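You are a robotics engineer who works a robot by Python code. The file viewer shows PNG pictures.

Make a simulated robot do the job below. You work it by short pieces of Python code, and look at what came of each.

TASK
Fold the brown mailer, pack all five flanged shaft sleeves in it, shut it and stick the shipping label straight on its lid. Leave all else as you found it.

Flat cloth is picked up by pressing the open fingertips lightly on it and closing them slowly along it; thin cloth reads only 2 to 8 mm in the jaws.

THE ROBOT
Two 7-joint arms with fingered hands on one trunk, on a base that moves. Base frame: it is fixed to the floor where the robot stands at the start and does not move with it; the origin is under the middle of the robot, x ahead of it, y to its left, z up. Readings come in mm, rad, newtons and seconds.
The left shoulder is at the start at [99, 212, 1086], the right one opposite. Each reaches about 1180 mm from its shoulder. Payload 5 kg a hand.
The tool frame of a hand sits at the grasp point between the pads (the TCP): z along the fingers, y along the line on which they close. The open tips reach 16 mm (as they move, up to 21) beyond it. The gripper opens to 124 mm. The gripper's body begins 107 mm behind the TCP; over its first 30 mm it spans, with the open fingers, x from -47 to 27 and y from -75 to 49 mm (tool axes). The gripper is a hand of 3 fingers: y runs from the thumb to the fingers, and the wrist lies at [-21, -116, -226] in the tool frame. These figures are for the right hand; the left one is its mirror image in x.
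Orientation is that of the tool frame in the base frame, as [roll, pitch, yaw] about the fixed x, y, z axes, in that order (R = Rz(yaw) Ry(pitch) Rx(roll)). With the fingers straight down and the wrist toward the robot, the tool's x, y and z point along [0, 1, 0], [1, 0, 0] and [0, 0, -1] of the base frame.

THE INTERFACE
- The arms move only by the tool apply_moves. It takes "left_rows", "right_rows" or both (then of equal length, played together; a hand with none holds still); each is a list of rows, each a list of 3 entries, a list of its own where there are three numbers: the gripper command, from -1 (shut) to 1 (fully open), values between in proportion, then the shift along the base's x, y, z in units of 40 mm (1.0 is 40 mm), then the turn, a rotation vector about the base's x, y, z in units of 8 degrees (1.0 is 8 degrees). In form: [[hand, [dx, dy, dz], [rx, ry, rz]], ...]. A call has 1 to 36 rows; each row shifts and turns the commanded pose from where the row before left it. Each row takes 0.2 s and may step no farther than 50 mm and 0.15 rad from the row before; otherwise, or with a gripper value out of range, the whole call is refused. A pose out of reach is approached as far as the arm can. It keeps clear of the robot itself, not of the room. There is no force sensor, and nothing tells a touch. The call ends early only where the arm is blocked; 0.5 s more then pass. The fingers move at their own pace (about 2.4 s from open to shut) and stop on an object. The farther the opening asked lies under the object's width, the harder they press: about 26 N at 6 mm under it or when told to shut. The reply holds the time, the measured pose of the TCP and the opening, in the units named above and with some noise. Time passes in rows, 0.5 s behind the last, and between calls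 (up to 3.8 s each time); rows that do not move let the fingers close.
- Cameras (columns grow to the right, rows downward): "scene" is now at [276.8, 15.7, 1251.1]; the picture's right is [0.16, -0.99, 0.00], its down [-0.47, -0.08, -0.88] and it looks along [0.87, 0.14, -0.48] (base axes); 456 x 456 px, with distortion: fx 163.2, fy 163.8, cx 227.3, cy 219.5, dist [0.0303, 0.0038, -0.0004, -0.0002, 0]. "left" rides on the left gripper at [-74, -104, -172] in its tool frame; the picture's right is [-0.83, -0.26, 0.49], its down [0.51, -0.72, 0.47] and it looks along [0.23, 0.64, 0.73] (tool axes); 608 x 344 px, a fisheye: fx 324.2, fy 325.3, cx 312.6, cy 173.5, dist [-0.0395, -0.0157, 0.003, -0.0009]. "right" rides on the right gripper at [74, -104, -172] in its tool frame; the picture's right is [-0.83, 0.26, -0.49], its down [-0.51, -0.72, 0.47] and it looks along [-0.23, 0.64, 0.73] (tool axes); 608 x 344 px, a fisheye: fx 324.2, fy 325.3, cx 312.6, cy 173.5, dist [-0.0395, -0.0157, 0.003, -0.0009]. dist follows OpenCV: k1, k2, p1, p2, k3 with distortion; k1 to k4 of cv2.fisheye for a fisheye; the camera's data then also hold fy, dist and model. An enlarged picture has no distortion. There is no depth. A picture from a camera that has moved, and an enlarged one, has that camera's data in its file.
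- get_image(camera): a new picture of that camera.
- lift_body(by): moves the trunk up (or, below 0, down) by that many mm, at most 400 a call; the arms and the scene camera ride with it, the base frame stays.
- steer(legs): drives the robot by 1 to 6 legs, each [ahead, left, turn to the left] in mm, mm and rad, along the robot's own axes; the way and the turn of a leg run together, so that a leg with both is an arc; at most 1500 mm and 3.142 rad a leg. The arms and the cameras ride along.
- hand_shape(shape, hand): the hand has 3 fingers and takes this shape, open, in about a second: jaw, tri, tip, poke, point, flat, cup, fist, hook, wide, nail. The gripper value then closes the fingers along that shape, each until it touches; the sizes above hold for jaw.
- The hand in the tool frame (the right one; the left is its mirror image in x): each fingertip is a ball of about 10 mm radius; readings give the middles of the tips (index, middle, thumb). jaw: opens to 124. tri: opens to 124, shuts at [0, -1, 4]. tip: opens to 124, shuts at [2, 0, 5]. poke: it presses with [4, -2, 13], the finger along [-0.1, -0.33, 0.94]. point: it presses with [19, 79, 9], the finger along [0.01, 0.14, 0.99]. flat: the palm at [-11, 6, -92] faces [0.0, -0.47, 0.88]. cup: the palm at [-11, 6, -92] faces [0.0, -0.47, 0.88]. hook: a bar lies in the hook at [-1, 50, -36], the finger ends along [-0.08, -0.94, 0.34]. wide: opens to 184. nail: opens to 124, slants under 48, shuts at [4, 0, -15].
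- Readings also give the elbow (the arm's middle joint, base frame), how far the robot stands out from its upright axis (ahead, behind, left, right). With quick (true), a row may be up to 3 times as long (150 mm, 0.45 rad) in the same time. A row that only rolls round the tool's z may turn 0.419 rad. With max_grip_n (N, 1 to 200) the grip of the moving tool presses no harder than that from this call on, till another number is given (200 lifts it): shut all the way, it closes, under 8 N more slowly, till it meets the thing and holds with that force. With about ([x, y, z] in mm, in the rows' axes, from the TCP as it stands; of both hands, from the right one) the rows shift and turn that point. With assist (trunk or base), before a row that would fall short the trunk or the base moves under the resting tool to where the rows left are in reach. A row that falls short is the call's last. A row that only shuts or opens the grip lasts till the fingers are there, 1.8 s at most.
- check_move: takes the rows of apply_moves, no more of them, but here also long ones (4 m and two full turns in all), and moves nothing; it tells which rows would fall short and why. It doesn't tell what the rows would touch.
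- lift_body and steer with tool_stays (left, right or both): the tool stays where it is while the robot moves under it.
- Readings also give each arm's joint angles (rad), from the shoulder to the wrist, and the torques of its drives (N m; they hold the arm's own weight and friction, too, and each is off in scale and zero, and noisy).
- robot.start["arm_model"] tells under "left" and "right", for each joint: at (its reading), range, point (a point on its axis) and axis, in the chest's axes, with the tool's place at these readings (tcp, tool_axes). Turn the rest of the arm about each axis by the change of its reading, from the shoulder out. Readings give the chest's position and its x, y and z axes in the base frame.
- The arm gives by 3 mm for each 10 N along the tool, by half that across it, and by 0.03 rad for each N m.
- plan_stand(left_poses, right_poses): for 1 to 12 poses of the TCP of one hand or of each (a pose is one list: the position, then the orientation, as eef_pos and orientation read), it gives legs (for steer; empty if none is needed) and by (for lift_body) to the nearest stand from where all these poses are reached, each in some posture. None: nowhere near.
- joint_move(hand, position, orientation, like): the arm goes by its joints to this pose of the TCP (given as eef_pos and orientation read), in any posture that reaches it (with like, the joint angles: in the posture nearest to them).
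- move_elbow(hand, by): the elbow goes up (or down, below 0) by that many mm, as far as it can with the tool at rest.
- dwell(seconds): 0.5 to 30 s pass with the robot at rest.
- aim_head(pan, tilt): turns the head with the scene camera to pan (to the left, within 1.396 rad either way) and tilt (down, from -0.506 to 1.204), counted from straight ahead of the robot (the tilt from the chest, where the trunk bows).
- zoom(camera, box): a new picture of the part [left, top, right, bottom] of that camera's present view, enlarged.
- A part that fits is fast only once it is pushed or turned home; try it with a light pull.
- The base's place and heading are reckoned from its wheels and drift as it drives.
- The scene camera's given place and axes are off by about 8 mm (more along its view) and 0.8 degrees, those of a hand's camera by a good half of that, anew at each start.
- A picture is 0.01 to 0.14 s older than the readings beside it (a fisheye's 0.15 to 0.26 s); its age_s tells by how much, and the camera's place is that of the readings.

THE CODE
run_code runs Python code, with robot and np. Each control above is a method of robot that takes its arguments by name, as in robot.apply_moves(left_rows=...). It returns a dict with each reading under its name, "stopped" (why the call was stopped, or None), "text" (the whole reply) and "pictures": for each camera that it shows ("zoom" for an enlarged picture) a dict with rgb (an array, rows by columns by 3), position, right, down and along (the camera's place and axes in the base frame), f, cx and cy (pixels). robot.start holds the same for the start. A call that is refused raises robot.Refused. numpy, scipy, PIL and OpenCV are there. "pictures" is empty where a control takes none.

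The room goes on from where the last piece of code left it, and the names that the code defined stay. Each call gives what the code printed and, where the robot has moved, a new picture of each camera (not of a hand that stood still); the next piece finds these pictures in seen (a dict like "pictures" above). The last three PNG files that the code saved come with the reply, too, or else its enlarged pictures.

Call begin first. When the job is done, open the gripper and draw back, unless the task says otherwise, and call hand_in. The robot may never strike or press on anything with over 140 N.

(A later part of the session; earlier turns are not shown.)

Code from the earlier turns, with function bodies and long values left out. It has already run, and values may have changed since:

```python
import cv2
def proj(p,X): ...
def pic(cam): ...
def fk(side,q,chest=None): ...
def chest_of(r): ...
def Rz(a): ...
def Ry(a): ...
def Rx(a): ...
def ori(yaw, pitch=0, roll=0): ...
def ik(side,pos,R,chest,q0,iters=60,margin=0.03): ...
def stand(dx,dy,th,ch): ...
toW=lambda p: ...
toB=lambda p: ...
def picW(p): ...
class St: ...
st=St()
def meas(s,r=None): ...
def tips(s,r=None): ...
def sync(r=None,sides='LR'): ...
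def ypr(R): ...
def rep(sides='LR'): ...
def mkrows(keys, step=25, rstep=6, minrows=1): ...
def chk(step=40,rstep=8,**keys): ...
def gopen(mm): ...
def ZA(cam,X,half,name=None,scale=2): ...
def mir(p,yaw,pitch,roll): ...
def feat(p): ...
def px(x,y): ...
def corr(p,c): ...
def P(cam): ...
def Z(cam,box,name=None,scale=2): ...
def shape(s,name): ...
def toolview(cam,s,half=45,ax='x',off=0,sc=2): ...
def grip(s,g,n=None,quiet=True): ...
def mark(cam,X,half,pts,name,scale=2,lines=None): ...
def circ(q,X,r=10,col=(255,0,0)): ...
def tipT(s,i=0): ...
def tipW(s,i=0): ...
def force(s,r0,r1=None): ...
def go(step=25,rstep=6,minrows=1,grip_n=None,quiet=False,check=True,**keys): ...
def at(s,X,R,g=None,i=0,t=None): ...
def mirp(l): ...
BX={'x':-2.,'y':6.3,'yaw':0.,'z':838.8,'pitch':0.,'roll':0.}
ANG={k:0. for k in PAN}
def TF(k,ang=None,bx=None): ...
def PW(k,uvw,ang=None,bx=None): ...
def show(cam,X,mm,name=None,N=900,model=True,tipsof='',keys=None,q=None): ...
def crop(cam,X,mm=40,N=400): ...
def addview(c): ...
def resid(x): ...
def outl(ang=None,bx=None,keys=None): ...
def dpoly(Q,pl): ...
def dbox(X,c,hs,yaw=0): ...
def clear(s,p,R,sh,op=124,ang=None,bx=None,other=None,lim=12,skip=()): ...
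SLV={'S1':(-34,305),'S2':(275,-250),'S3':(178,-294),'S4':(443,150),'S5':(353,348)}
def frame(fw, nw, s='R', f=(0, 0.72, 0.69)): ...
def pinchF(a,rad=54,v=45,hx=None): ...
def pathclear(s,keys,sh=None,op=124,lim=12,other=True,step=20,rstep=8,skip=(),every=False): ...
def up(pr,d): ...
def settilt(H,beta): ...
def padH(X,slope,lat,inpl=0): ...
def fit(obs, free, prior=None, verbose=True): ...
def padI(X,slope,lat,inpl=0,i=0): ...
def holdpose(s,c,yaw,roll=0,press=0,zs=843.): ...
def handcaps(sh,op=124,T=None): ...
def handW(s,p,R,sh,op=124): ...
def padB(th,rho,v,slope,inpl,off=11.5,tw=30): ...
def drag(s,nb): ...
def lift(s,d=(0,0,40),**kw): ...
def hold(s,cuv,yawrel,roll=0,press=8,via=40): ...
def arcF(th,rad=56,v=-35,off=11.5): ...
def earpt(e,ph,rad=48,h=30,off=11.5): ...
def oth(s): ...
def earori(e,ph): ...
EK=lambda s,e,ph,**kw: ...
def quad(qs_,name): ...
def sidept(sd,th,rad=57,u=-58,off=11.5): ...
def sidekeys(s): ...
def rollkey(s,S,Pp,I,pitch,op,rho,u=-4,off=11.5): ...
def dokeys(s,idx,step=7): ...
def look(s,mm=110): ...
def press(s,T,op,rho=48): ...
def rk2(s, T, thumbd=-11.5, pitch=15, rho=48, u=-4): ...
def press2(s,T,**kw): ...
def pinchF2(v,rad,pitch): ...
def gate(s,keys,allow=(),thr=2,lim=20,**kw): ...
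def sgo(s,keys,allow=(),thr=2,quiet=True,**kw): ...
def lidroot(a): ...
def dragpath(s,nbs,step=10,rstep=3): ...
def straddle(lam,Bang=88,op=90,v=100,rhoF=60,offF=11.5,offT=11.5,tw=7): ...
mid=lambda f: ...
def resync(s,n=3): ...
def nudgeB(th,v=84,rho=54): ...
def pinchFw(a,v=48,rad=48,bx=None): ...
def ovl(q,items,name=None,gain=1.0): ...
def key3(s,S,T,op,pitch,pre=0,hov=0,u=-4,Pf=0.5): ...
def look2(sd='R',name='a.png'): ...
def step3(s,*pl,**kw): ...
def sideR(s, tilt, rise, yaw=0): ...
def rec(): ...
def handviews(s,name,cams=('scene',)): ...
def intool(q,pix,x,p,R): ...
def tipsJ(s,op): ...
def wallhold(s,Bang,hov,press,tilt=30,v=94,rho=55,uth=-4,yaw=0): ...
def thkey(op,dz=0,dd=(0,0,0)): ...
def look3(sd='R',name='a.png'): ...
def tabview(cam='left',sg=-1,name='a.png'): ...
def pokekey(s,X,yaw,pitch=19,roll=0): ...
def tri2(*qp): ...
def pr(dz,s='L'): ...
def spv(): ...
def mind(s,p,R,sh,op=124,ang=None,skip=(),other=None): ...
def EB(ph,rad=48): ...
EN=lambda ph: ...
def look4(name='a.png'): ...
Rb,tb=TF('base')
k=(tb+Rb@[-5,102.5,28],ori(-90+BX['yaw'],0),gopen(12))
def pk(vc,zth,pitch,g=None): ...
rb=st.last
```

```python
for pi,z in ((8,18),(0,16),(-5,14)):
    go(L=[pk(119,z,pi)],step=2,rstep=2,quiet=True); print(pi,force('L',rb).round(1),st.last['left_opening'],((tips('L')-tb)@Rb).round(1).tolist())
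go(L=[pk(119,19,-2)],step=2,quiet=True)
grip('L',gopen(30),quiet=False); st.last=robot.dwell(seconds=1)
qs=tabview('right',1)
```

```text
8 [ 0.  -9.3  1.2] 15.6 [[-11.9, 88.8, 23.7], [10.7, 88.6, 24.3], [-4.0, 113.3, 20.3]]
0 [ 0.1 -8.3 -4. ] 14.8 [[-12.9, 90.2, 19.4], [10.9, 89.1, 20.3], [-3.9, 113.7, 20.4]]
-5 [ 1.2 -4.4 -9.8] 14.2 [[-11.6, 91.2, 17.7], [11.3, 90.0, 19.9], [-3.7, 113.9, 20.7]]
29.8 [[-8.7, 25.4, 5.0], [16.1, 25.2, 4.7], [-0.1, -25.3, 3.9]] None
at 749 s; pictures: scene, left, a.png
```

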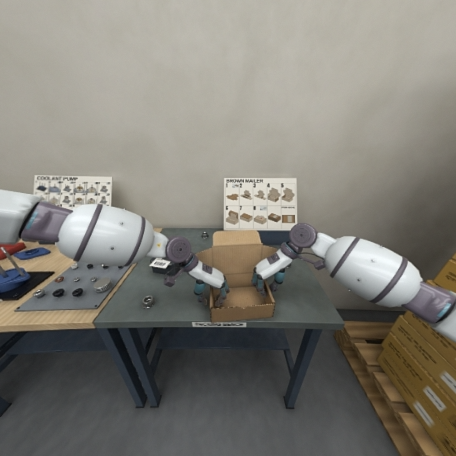

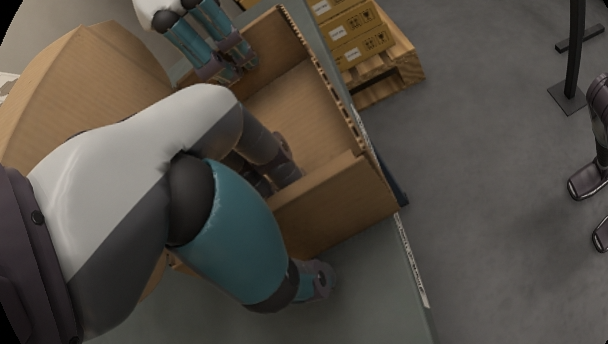

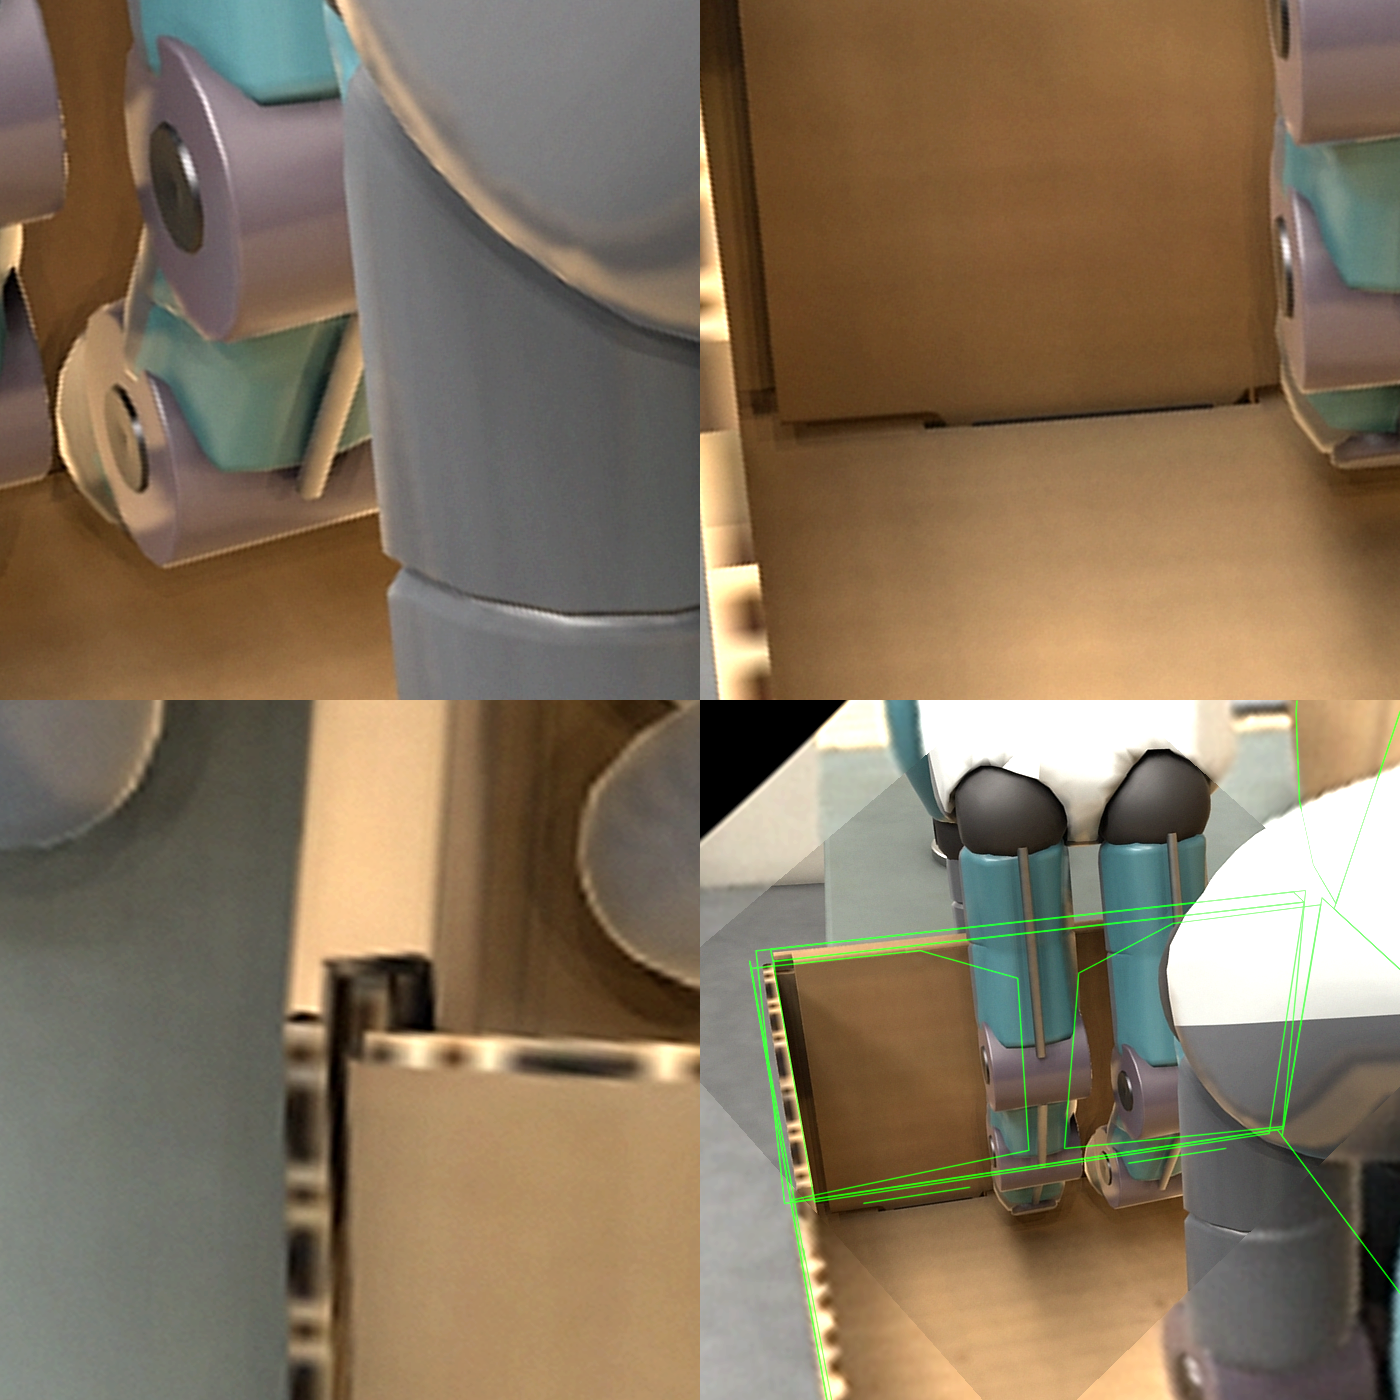

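```python
p,R=st.cmd['L']; sgo('L',[(p+[0,0,95],ori(-84,0))],allow=('IL','PL','SL'),step=15)
sgo('L',[(np.array([-60,110,1000.]),ori(-65,19,-6))])
shape('L','jaw'); shape('L','poke'); st.last=robot.dwell(seconds=1); print(st.last['left_fingertips'])
qs=[show('scene',PW('base',[0,100,60]),80,N=700),show('right',PW('base',[-20,100,50]),80,N=700),show('left',PW('base',[-20,100,60]),80,N=700),show('scene',PW('base',[0,-100,60]),80,N=700)]; quad(qs,'a.png')
```

```text
L 10 close: PL/th2:9@5 SL/th2:9@0 IL/ix2:10@0 eFL/th2:10@0 eBL/mi2:13@0 base/ix2:14@0 table/ix2:17@0
L 8 close: 
[[-4.7, 0.6, 4.1], [13.4, -4.3, -57.1], [-7.9, -5.1, -50.5]]
at 756 s; pictures: scene, left, a.png
```

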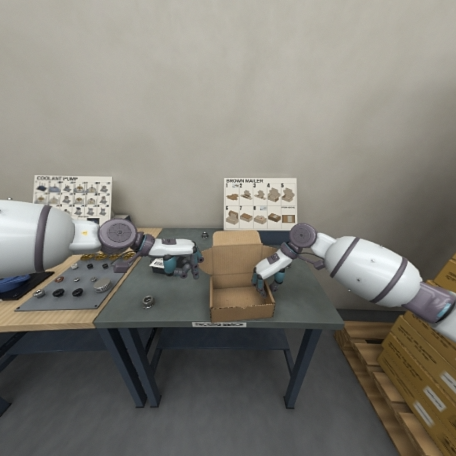

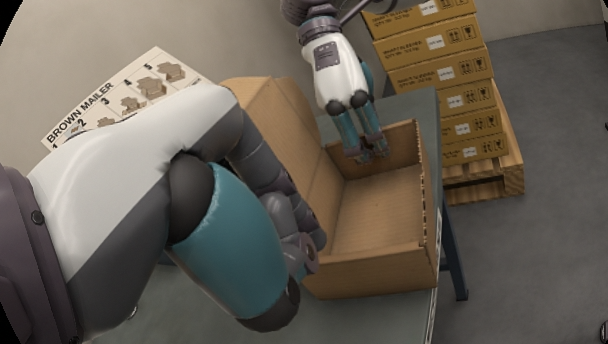

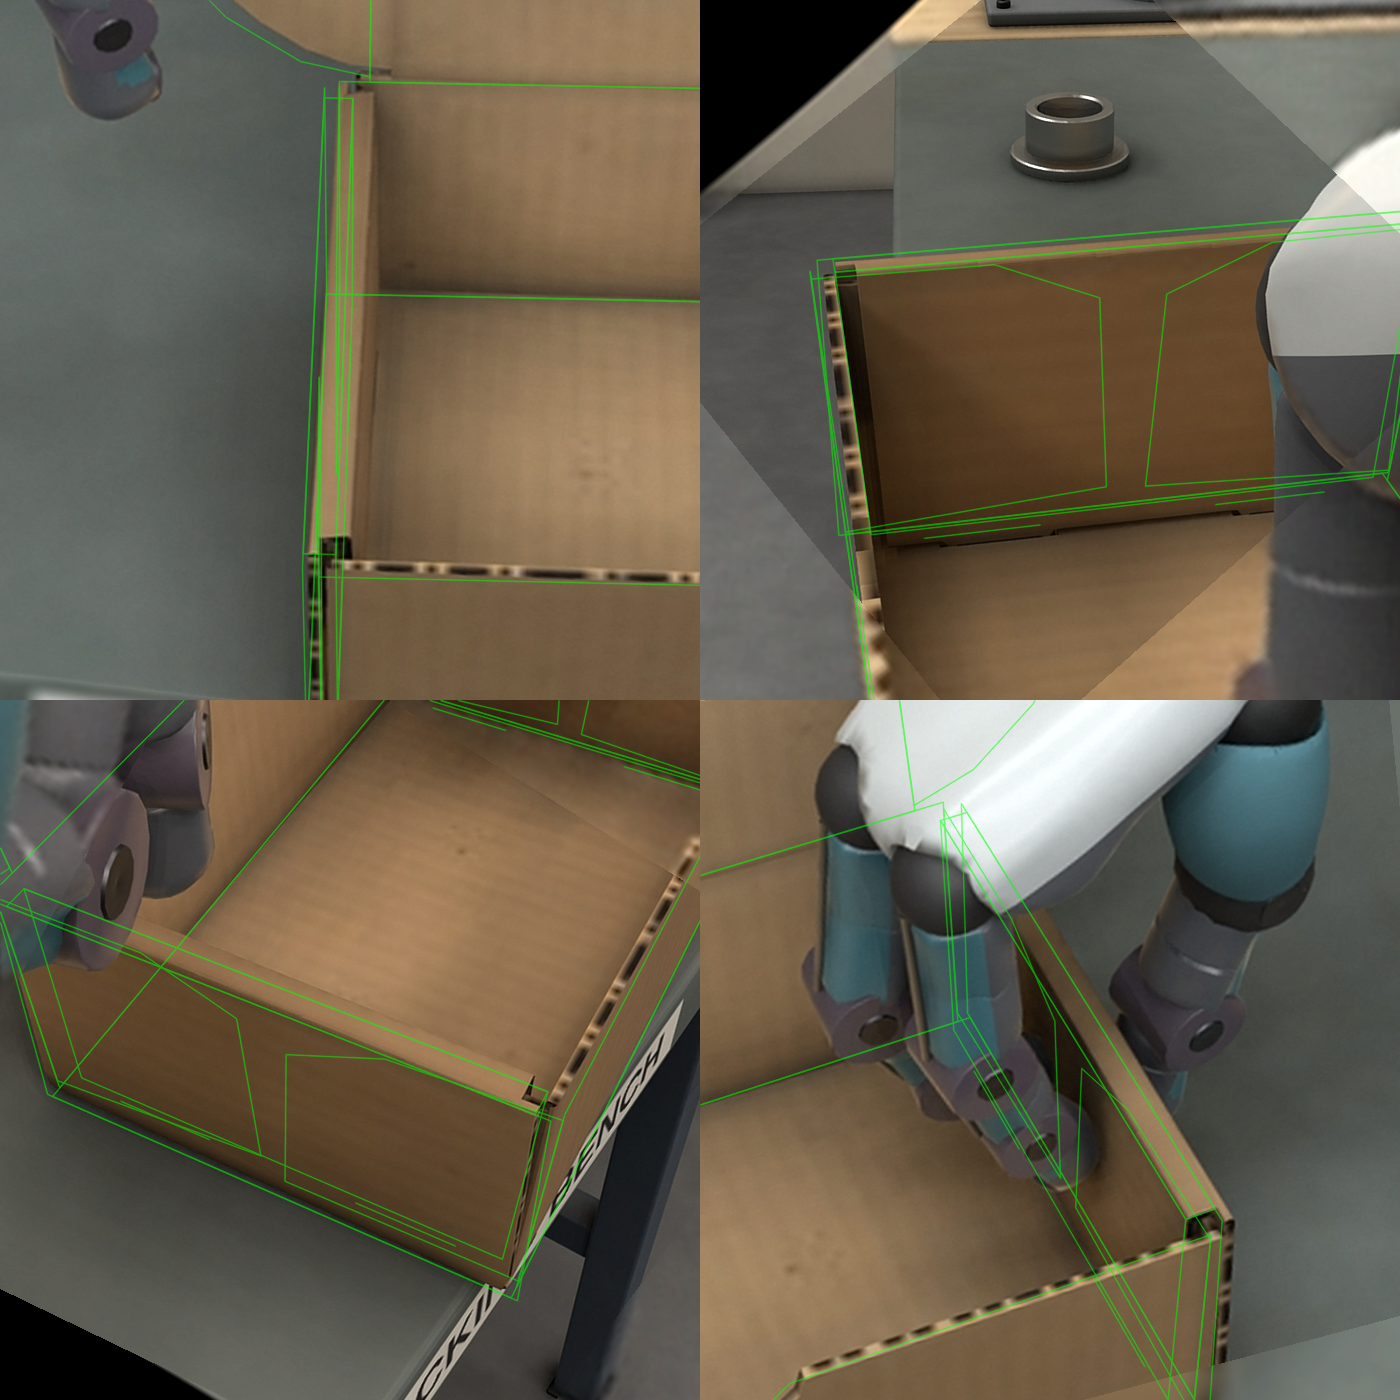

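```python
obs=[(qs[0],'F',(-142.04,104.69),(335,566)),(qs[0],'PL',(-67.34,188.74),(346,543)),(qs[0],'SL',(-70.78,181.855),(315,557)),(qs[0],'PL',(67.34,188.74),(367,96)),(qs[0],'SL',(70.78,181.855),(348,86)),
(qs[1],'F',(-142.04,104.69),(129,276)),(qs[1],'base',(-50.8,101.4,1.5),(240,546)),(qs[1],'base',(-22.2,101.4,1.5),(357,532)),
(qs[2],'PL',(-67.34,188.74),(532,380)),(qs[2],'SL',(-70.78,108.13),(507,587)),(qs[3],'F',(-142.04,-104.69),(515,536)),(qs[3],'SR',(-70.78,-181.855),(528,523))]
fit(obs,['x','y','yaw','F']); Rb,tb=TF('base')
RP=ori(-65,19,-6); kh=at('L',PW('base',[0,99.8,96]),RP)
sgo('L',[up(kh,[0,0,30]),kh],step=15); print(((tipW('L')-tb)@Rb).round(1))
qs=[show('scene',PW('base',[0,101,78]),30,N=700,tipsof='L'),show('right',PW('base',[0,101,78]),30,N=700,tipsof='L')]; quad(qs,'a.png')
```

```text
{'x': -33.0, 'y': -44.0, 'yaw': 5.2, 'F': 87.6} res [1.4 0.1 0.6 2.  2.  0.8 1.4 1.1 1.4 0.6 1.4 1.2]
L 10 close: IL/ix2:11@9 PL/ix2:11@9 SL/ix2:12@9
[  0.7 101.2  96.7]
at 758 s; pictures: scene, left, a.png
```

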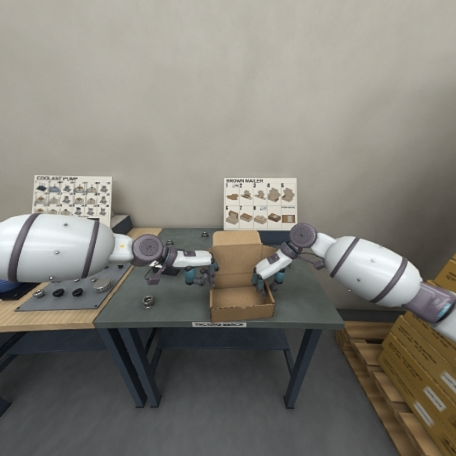

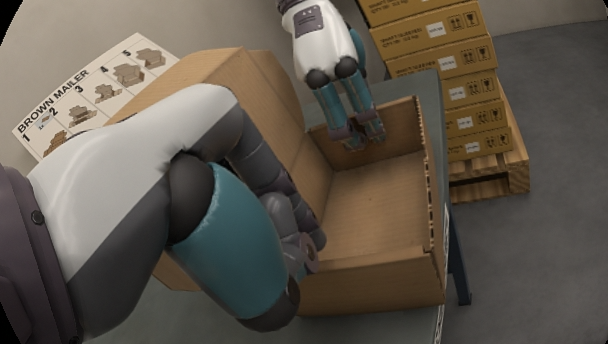

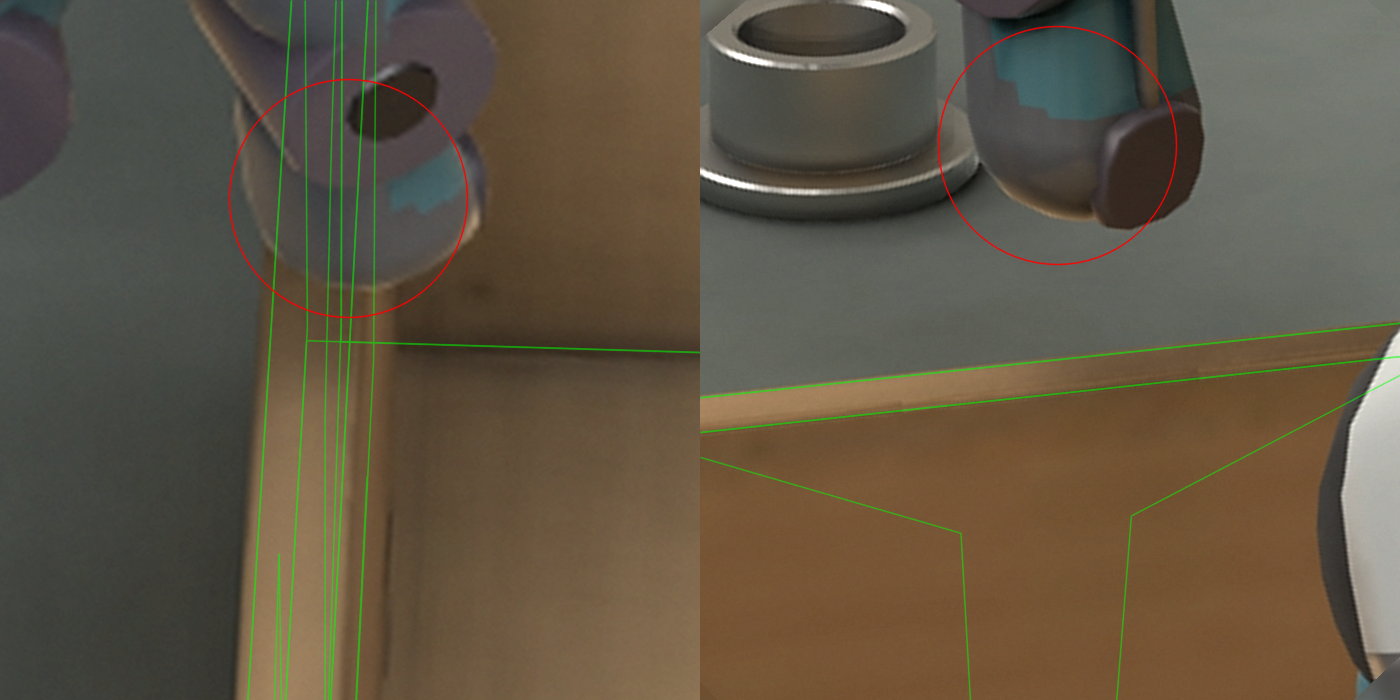

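```python
p0=st.cmd['L'][0]+[0,-.5,0]; go(L=[(p0+[0,0,-8],RP)],step=4,quiet=True); rb=st.last
for dz in (-16,-22,-28,-33,-37,-41):
    if pr(dz)>40: break
st.last=robot.dwell(seconds=1)
qa=show('right',PW('base',[-36,101,5]),30,N=700,model=False)
go(L=[(p0,RP)],step=6,quiet=True); sgo('L',[(p0+[-10,40,50],RP)])
qs=[qa,show('right',PW('base',[-36,101,5]),30,N=700,model=False),show('scene',PW('base',[-66,103,68]),22,N=700,model=False),show('left',PW('base',[-36,-101,5]),45,N=700,model=False)]
for q in qs: q['ov']=np.clip(q['ov']*1.6,0,255).astype('uint8')
quad(qs,'a.png')
```

```text
-16 F [-0.4  1.2 -0.5] Fo [ 0.5 -0.   0.5] tip [  1.1 100.8  83.1] [-4.7, 0.6, 4.1] err [1.  1.6 3.1]
-22 F [ 0.   1.9 -8.8] Fo [-1.1 -1.1  1.3] tip [ 1.  97.9 79.4] [-4.0, 1.4, 4.7] err [ 0.1 -0.8  5.8]
-28 F [-1.5  6.3 -1.1] Fo [ 0.9 -1.3 -1. ] tip [ 1.7 92.3 71.8] [-4.4, 5.0, 5.0] err [ 0.2 -2.9  3.3]
-33 F [-2.6  8.9 -2.5] Fo [ 1.  -3.6  1. ] tip [ 1.7 94.9 66.5] [-4.0, 2.5, 5.1] err [ 0.7 -2.6  3.9]
-37 F [-3.  11.  -4.3] Fo [ 1.3 -6.9  1.8] tip [ 0.7 95.8 65.3] [-5.2, 2.0, 3.6] err [ 1.  -2.2  5.4]
-41 F [-3.3 11.5 -6.1] Fo [ 0.4 -6.6  1.3] tip [ 0.1 97.4 60.5] [-5.3, 1.4, 3.4] err [ 0.5 -1.2  4.6]
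L 7 close: IL/ix2:19@0 PL/ix2:19@0 SL/ix2:20@0
at 768 s; pictures: scene, left, a.png
```

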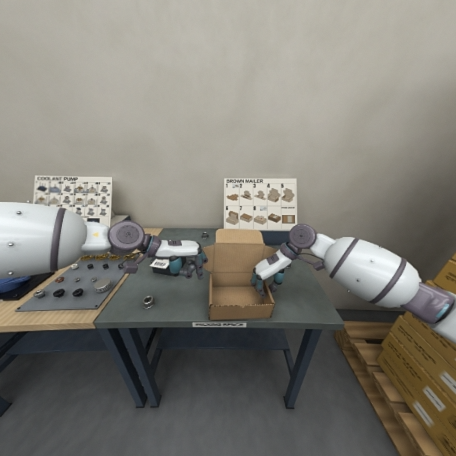

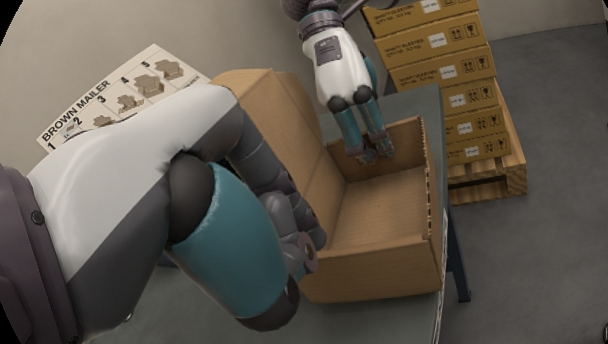

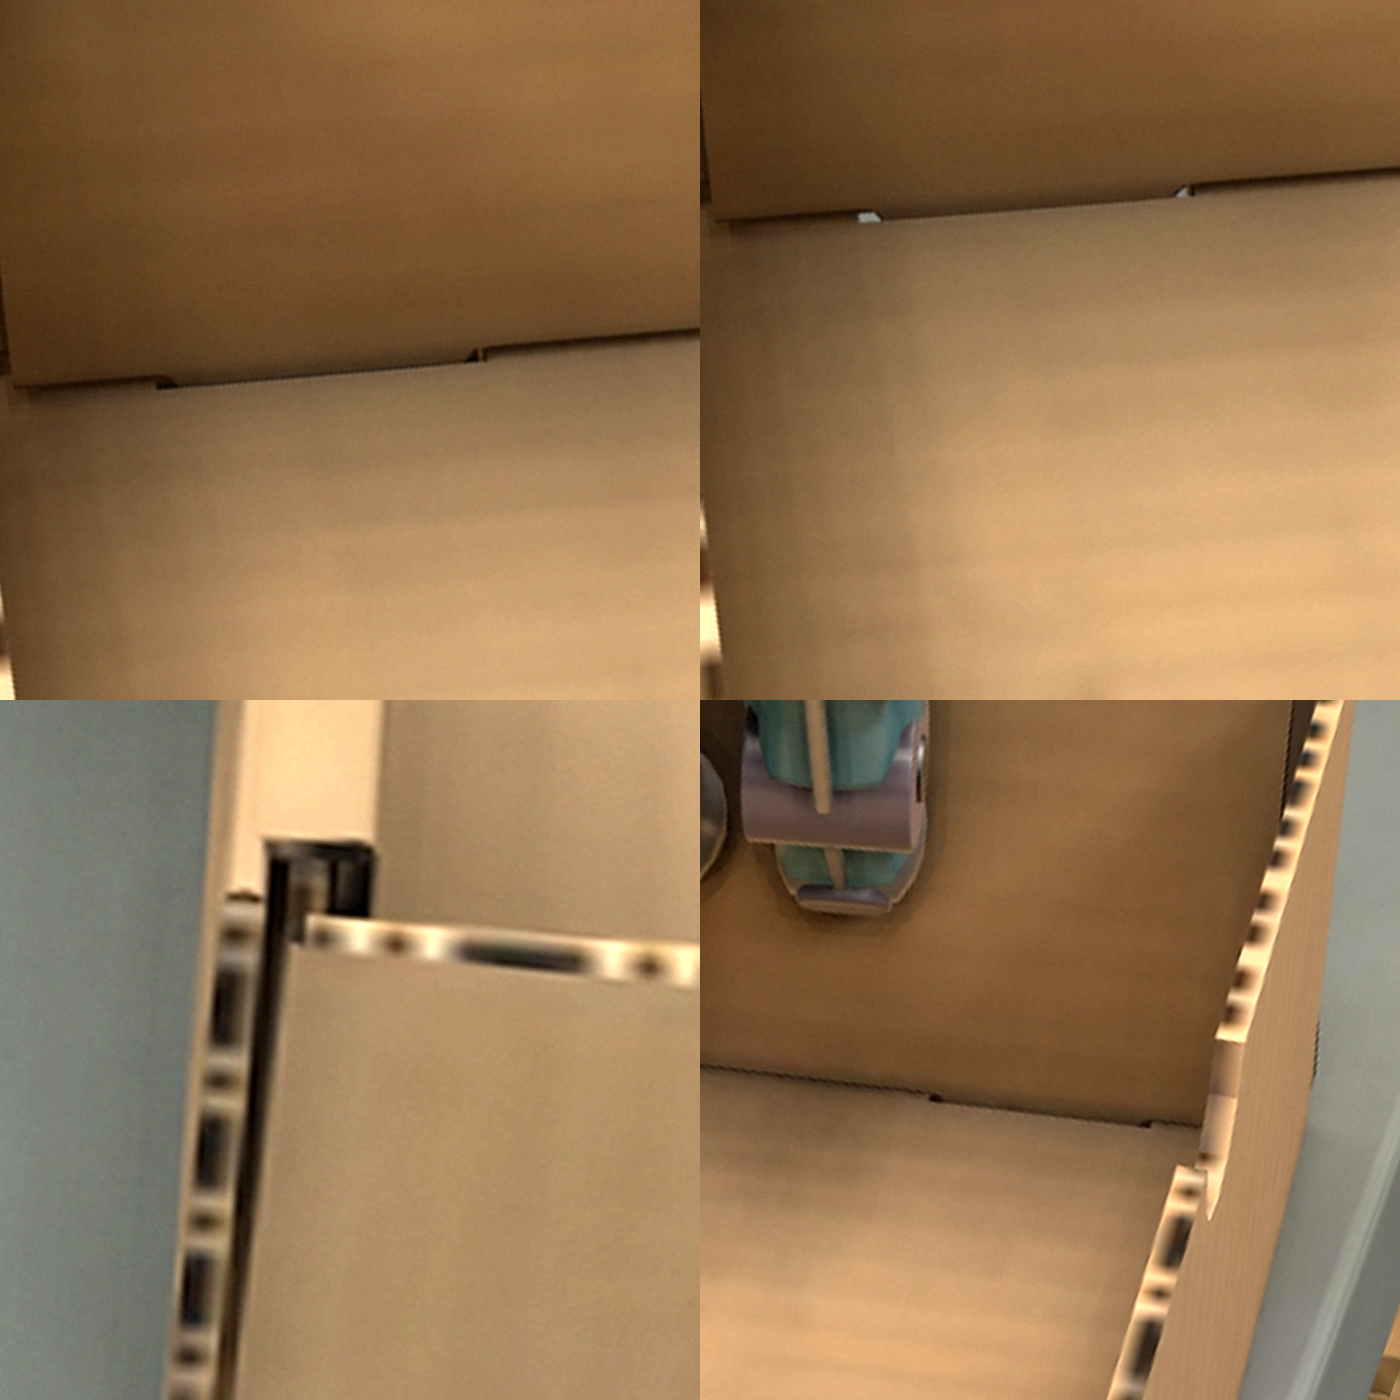

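```python
lift('R',(0,0,6),step=3); grip('R',gopen(24),quiet=False); st.last=robot.dwell(seconds=.5)
Rb,tb=TF('base'); go(R=[(tb+Rb@[-4,-104.7,42],ori(90+BX['yaw'],0))],step=5,quiet=True)
grip('R',-1,n=25,quiet=False); lift('R',(0,0,-2))
dragpath('R',[dict(x=15,y=-45,yaw=0)],step=6,rstep=2)
grip('R',gopen(30),quiet=False); lift('R',(0,0,80),step=15)
qs=[show('scene',PW('base',[0,90,50]),90,N=700),show('scene',PW('base',[0,-90,50]),90,N=700),show('left',PW('base',[0,0,40]),150,N=700),show('right',PW('base',[0,0,40]),150,N=700)]; quad(qs,'a.png')
```

```text
23.3 [[7.8, 21.0, 4.9], [-16.0, 22.2, 4.5], [-0.1, -22.9, 4.6]] None
4.6 [[9.5, 11.6, 4.4], [-16.2, 11.6, 5.3], [0.1, -13.0, 2.3]] None
R jaw p [  10.3 -148.8  881.9] ypr [90.3  0.  -0.1] err [-0.7  0.9  0.2] rerr [ 0.  -0.1  0.3] open 4.3 elb [-325.3 -523.1 1055.3]
   q [1.5, 0.78, -1.02, 1.61, 1.69, -1.3, -0.92] tau [37.6, 10.14, 16.49, 6.24, 0.54, 0.86, 0.06]
28.8 [[9.3, 24.6, 4.9], [-16.1, 25.3, 5.1], [0.5, -26.6, 4.3]] None
at 779 s; pictures: scene, right, a.png
```

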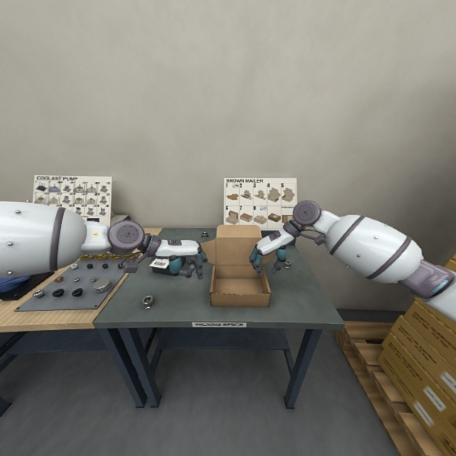

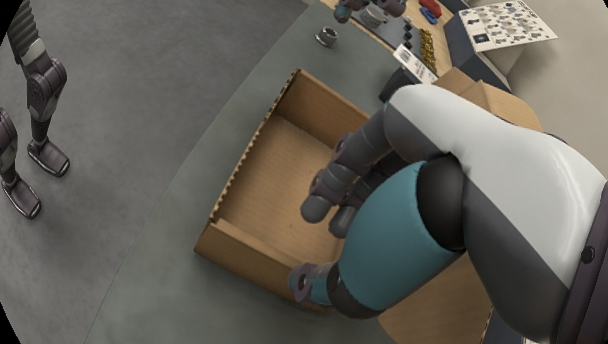

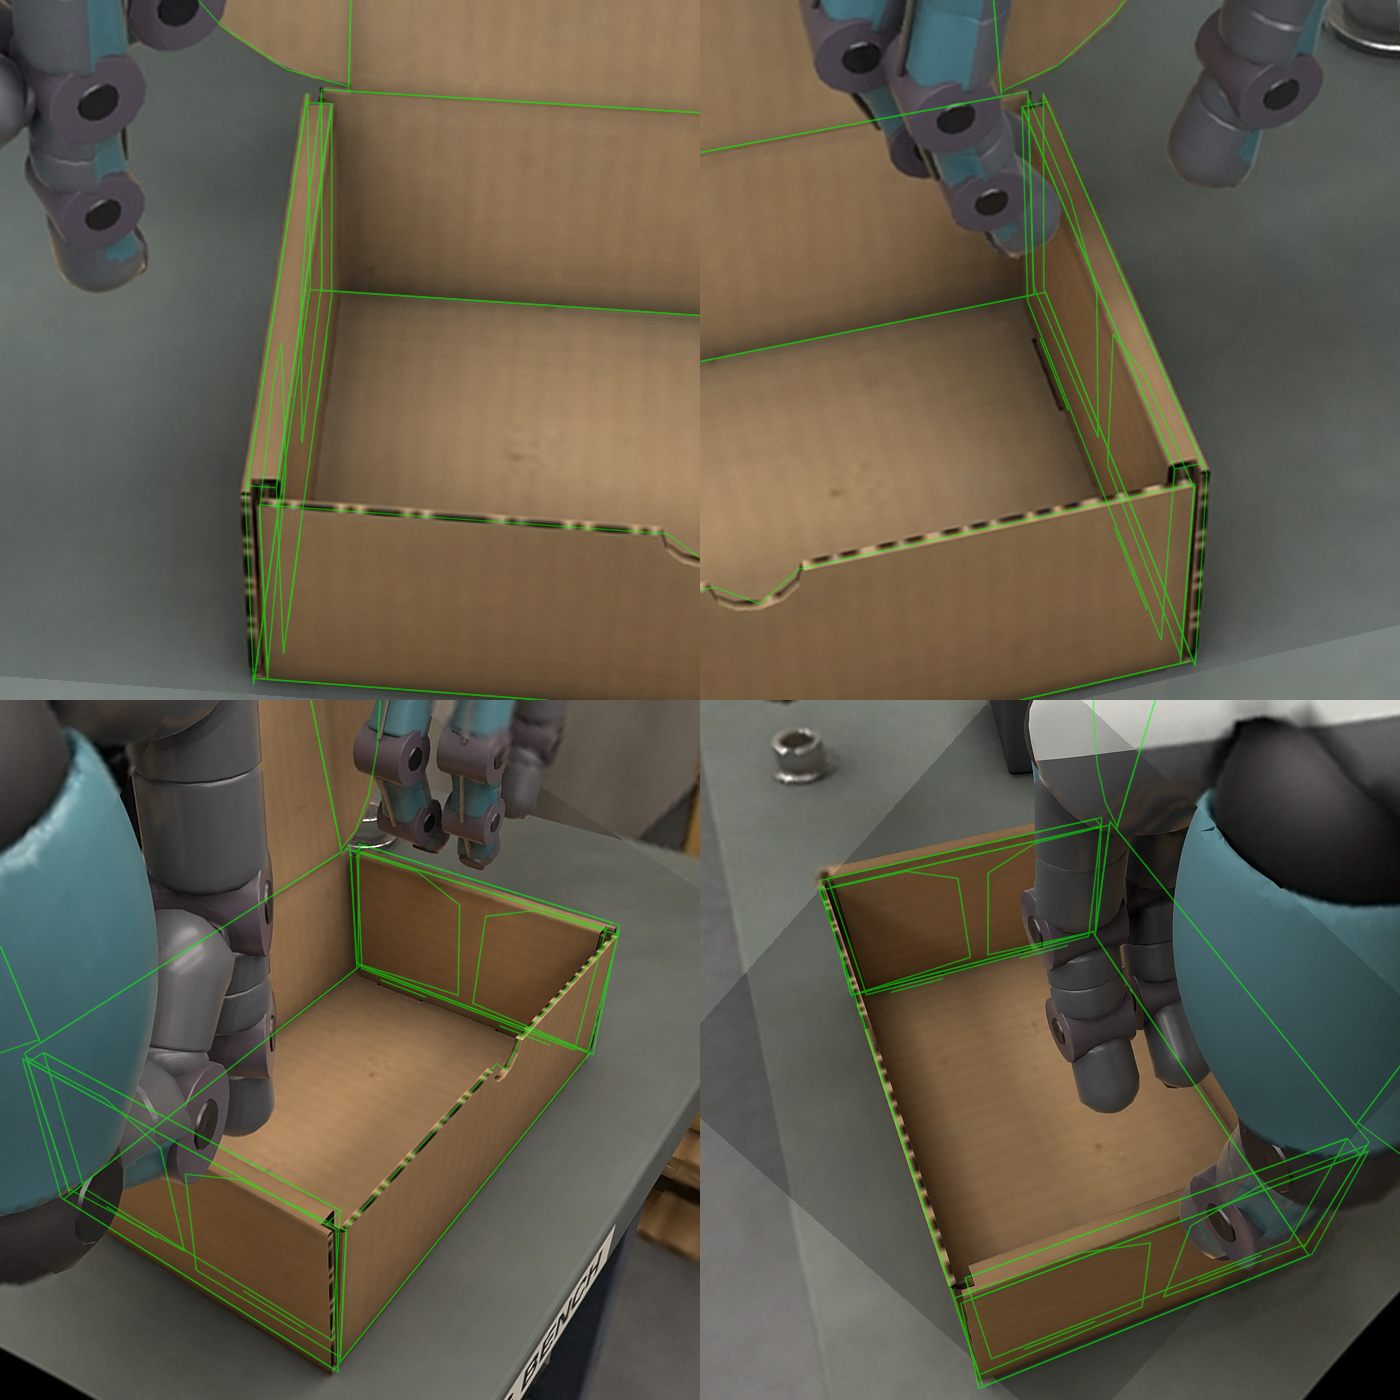

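```python
Rb,tb=TF('base')
sgo('R',[(np.array([10,-230,1010.]),ori(75,5))])
RP=ori(0,22,-6); kh=at('L',PW('base',[5,101,94]),RP)
sgo('L',[up(kh,[-10,15,40]),kh],step=15); st.last=robot.dwell(seconds=.5); e_=(tipW('L')-tb)@Rb; print(e_.round(1))
qs=[show('left',PW('base',[-10,103,78]),35,N=700,tipsof='L'),show('scene',PW('base',[0,101,78]),35,N=700,tipsof='L'),show('right',PW('base',[0,101,78]),35,N=700,tipsof='L'),show('right',PW('base',[0,101,10]),65,N=700,model=False)]; qs[3]['ov']=np.clip(qs[3]['ov']*1.6,0,255).astype('uint8'); quad(qs,'a.png')
```

```text
R 10 close: 
L 22 close: IL/ix2:9@21 PL/ix2:9@21 SL/ix2:10@21
[ 5.6 98.  94.9]
at 785 s; pictures: scene, right, left, a.png
```

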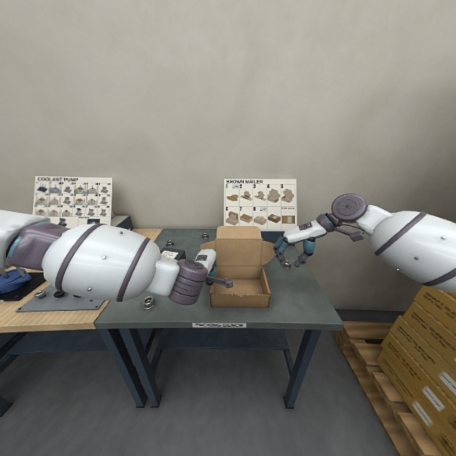

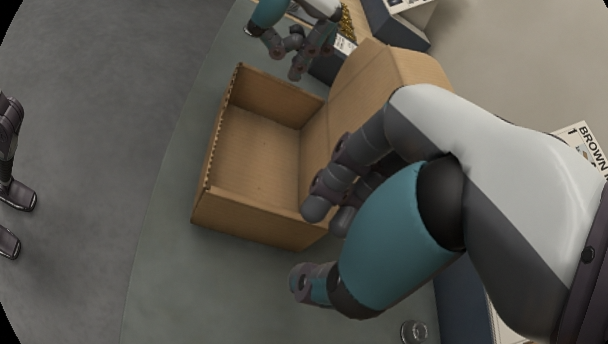

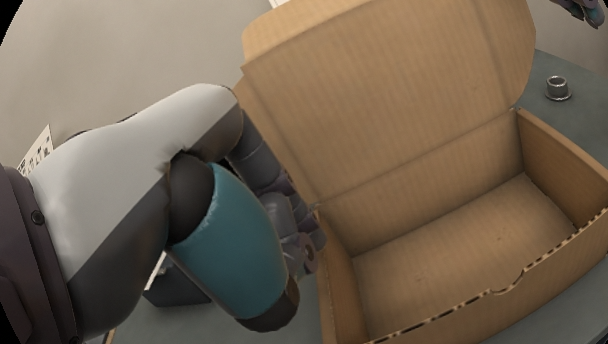

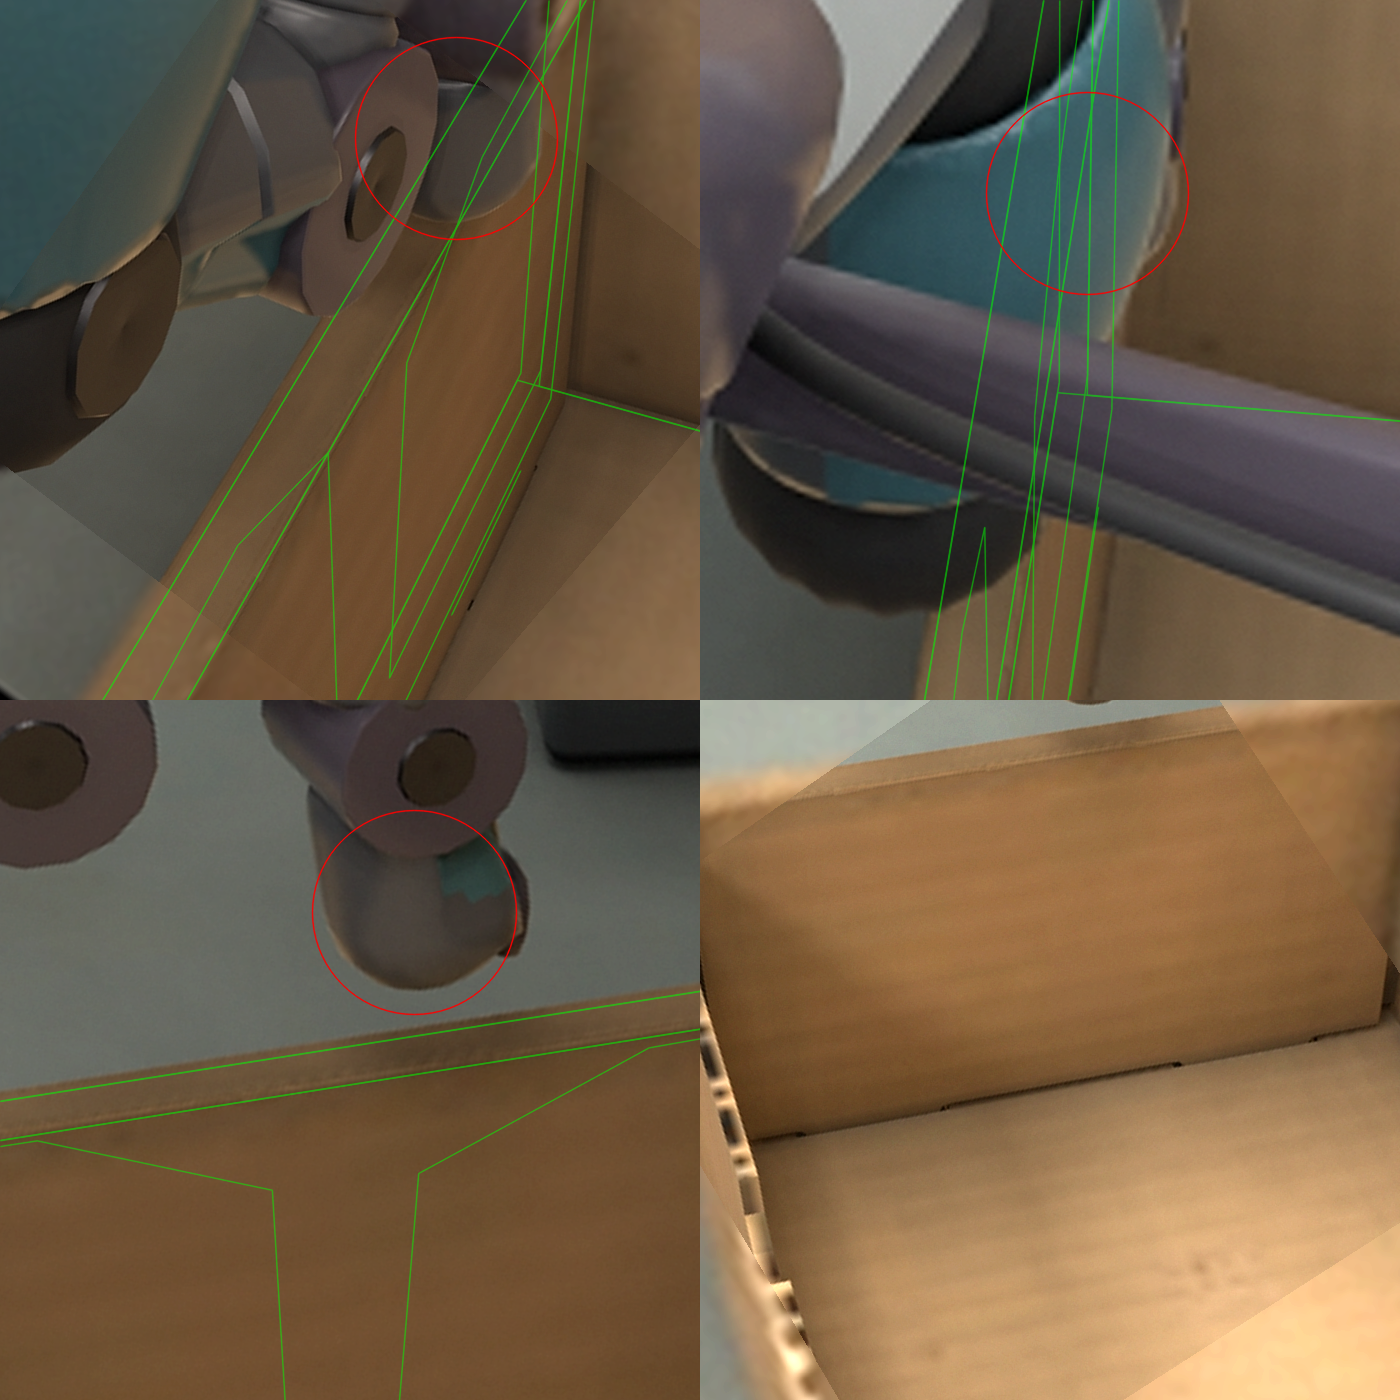

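```python
p0=st.cmd['L'][0]+[0,3,0]; go(L=[(p0+[0,0,-6],RP)],step=3,quiet=True); rb=st.last
for dz in (-13,-18,-23,-28,-33,-37):
    f=pr(dz); e_=(tipW('L')-tb)@Rb
    if f>36 or e_[1]<97 or e_[2]<76: break
go(L=[(p0,RP)],step=6,quiet=True); sgo('L',[(p0+[-10,30,45],RP),(np.array([-60,200,1000.]),ori(-45,5))])
shape('L','flat'); shape('L','jaw'); st.last=robot.dwell(seconds=.5); print(st.last['left_fingertips'])
qs=[show('right',PW('base',[0,101,10]),65,N=700,model=False),show('left',PW('base',[0,-101,10]),65,N=700,model=False),show('scene',[178,-294,853],45,N=700),show('scene',[275,-250,853],45,N=700)]
for q in qs: q['ov']=np.clip(q['ov']*1.4,0,255).astype('uint8')
quad(qs,'a.png')
```

```text
-13 F [-1.5  0.7  0.8] Fo [-0.1 -0.6 -0. ] tip [  5.8 103.   83.8] [-5.1, 1.1, 4.7] err [ 0.8 -0.9  2.8]
-18 F [-1.   1.2 -6.5] Fo [ 0.2  0.7 -1. ] tip [  3.2 106.   81.9] [-3.4, 0.4, 3.6] err [-0.7  0.2  5.4]
-23 F [  0.7   1.7 -15.8] Fo [-0.4 -0.3  0.5] tip [  5.8 105.1  83.2] [-3.9, 3.0, 3.8] err [-0.6 -0.2 10.8]
-28 F [  0.9   0.5 -25.4] Fo [-0.1  0.8 -1.3] tip [  4.3 104.7  82.3] [-4.3, 1.8, 3.6] err [-1.  -0.2 15.1]
-33 F [  2.2   0.8 -32.9] Fo [-0.4  0.6 -1. ] tip [  4.7 104.   81.2] [-3.4, 2.3, 3.9] err [-1.2 -1.8 19.1]
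-37 F [ -2.    1.5 -37.5] Fo [-0.   0.4 -0.3] tip [  4.7 105.1  81.7] [-3.4, 2.3, 3.9] err [-1.1 -0.7 23.6]
L 19 close: PL/ix2:16@0 SL/ix2:16@0 IL/ix2:17@0
[[-7.5, 71.7, 3.9], [14.8, 72.3, 4.8], [-0.3, -72.4, 2.0]]
at 798 s; pictures: scene, left, a.png
```

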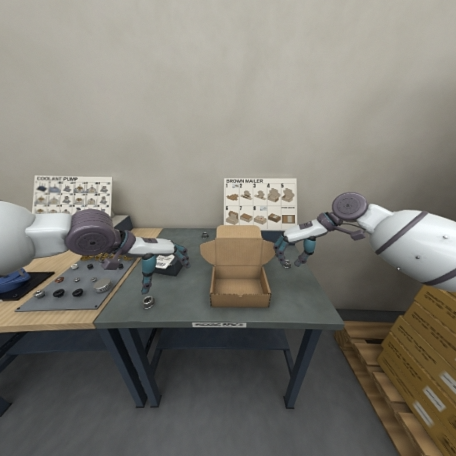

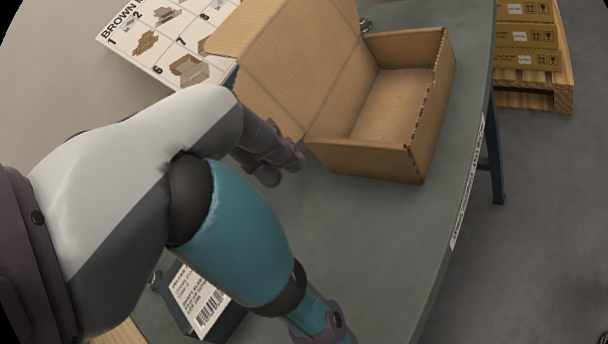

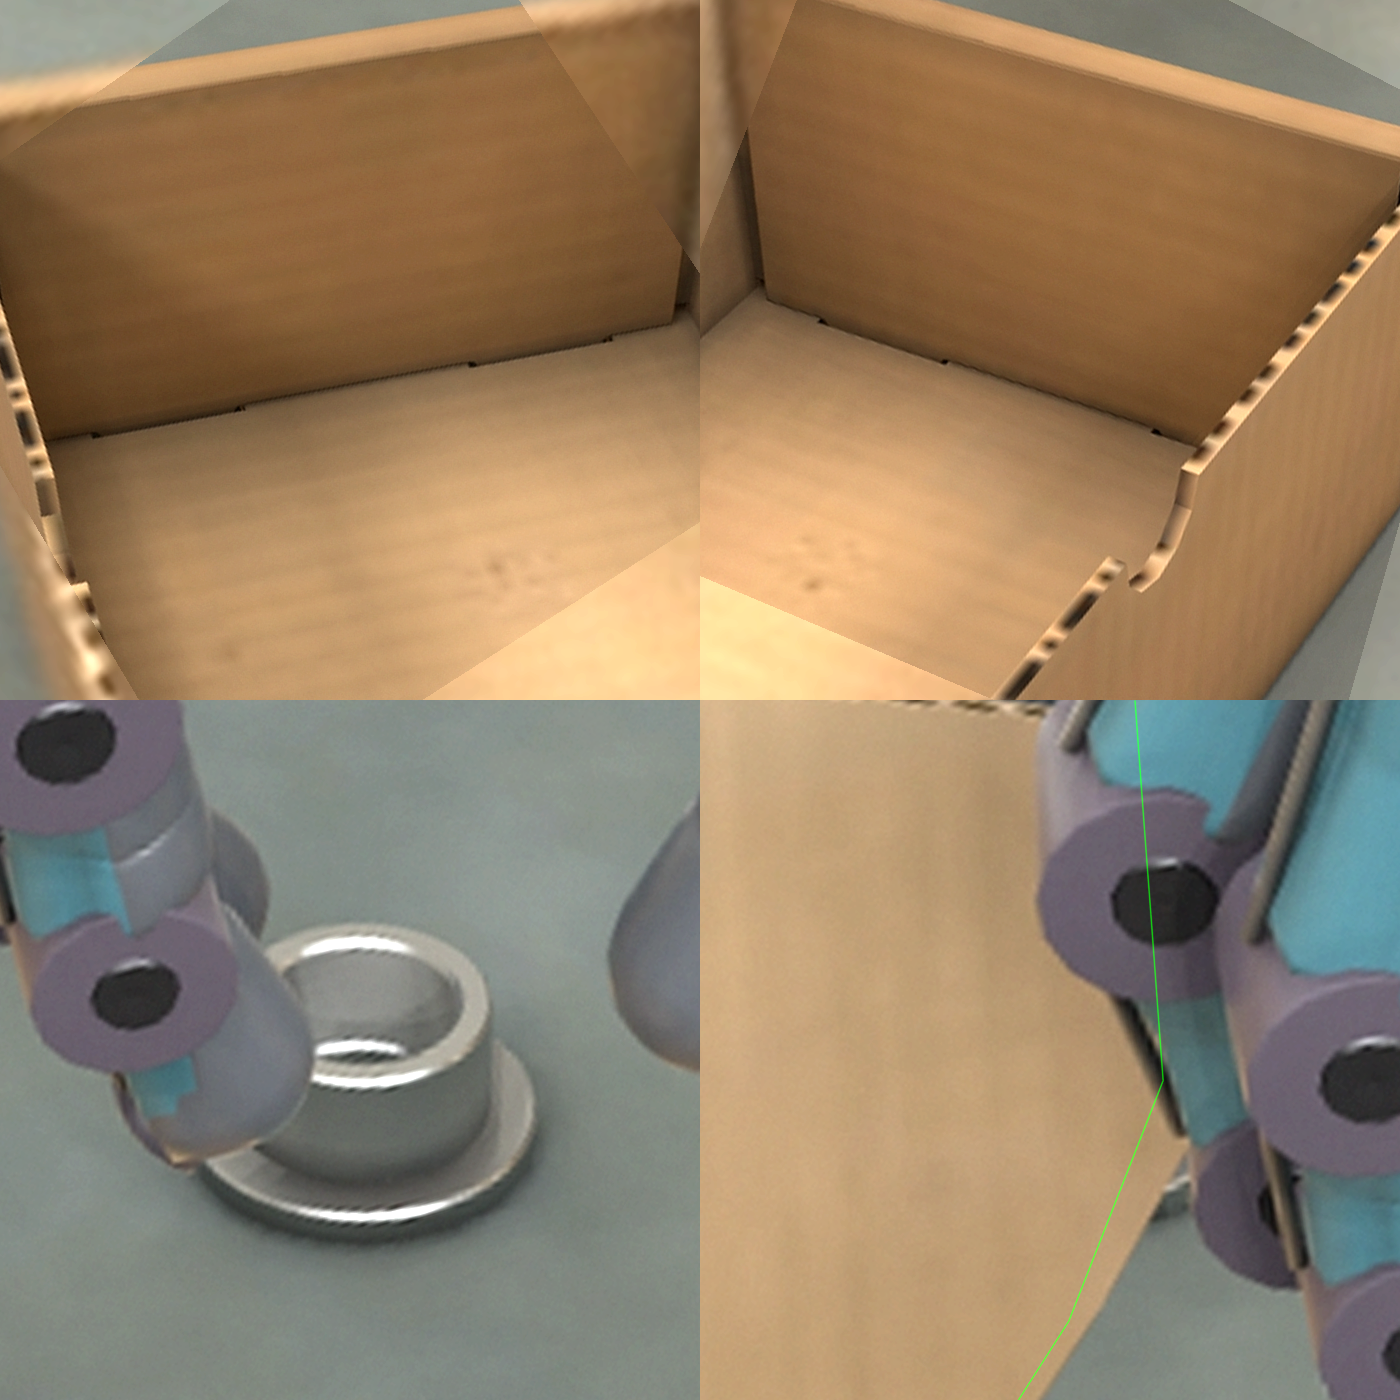

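```python
grip('R',gopen(58)); grip('L',gopen(58),n=15)
sgo('R',[(np.array([60,-300,990.]),ori(45,0)),(np.array([150,-320,930.]),ori(45,0))])
sgo('L',[(np.array([-50,320,930.]),ori(-60,0))])
SD=dict(rf=22.5,tf=4,rb=16.3,h=24)
def slv_lines(c,z0=840.):
    t=np.linspace(0,2*np.pi,41); C=lambda r,z:np.c_[c[0]+r*np.cos(t),c[1]+r*np.sin(t),np.full(41,z0+z)]
    return [C(SD['rf'],SD['tf']),C(SD['rb'],SD['h'])]
def sshow(cam,c,z0=840.,mm=40,N=700,q=None,tipsof=''):
    q=q or crop(cam,np.array([c[0],c[1],z0+12]),mm,N); im=q['rgb'].copy()
    for l in slv_lines(c,z0): cv2.polylines(im,[np.round(proj(q,l)*8).astype('int32')],True,(0,255,0),1,cv2.LINE_AA,3)
    for s in tipsof:
        for i in range(3): circ(dict(q,rgb=im),tipW(s,i))
    q['ov']=im; return q
qs=[sshow('left',SLV['S1']),sshow('scene',SLV['S1']),sshow('right',SLV['S3']),sshow('right',SLV['S2'])]; quad(qs,'a.png')
```

```text
R 20 close: 
L 14 close:
at 806 s; pictures: scene, right, left, a.png
```

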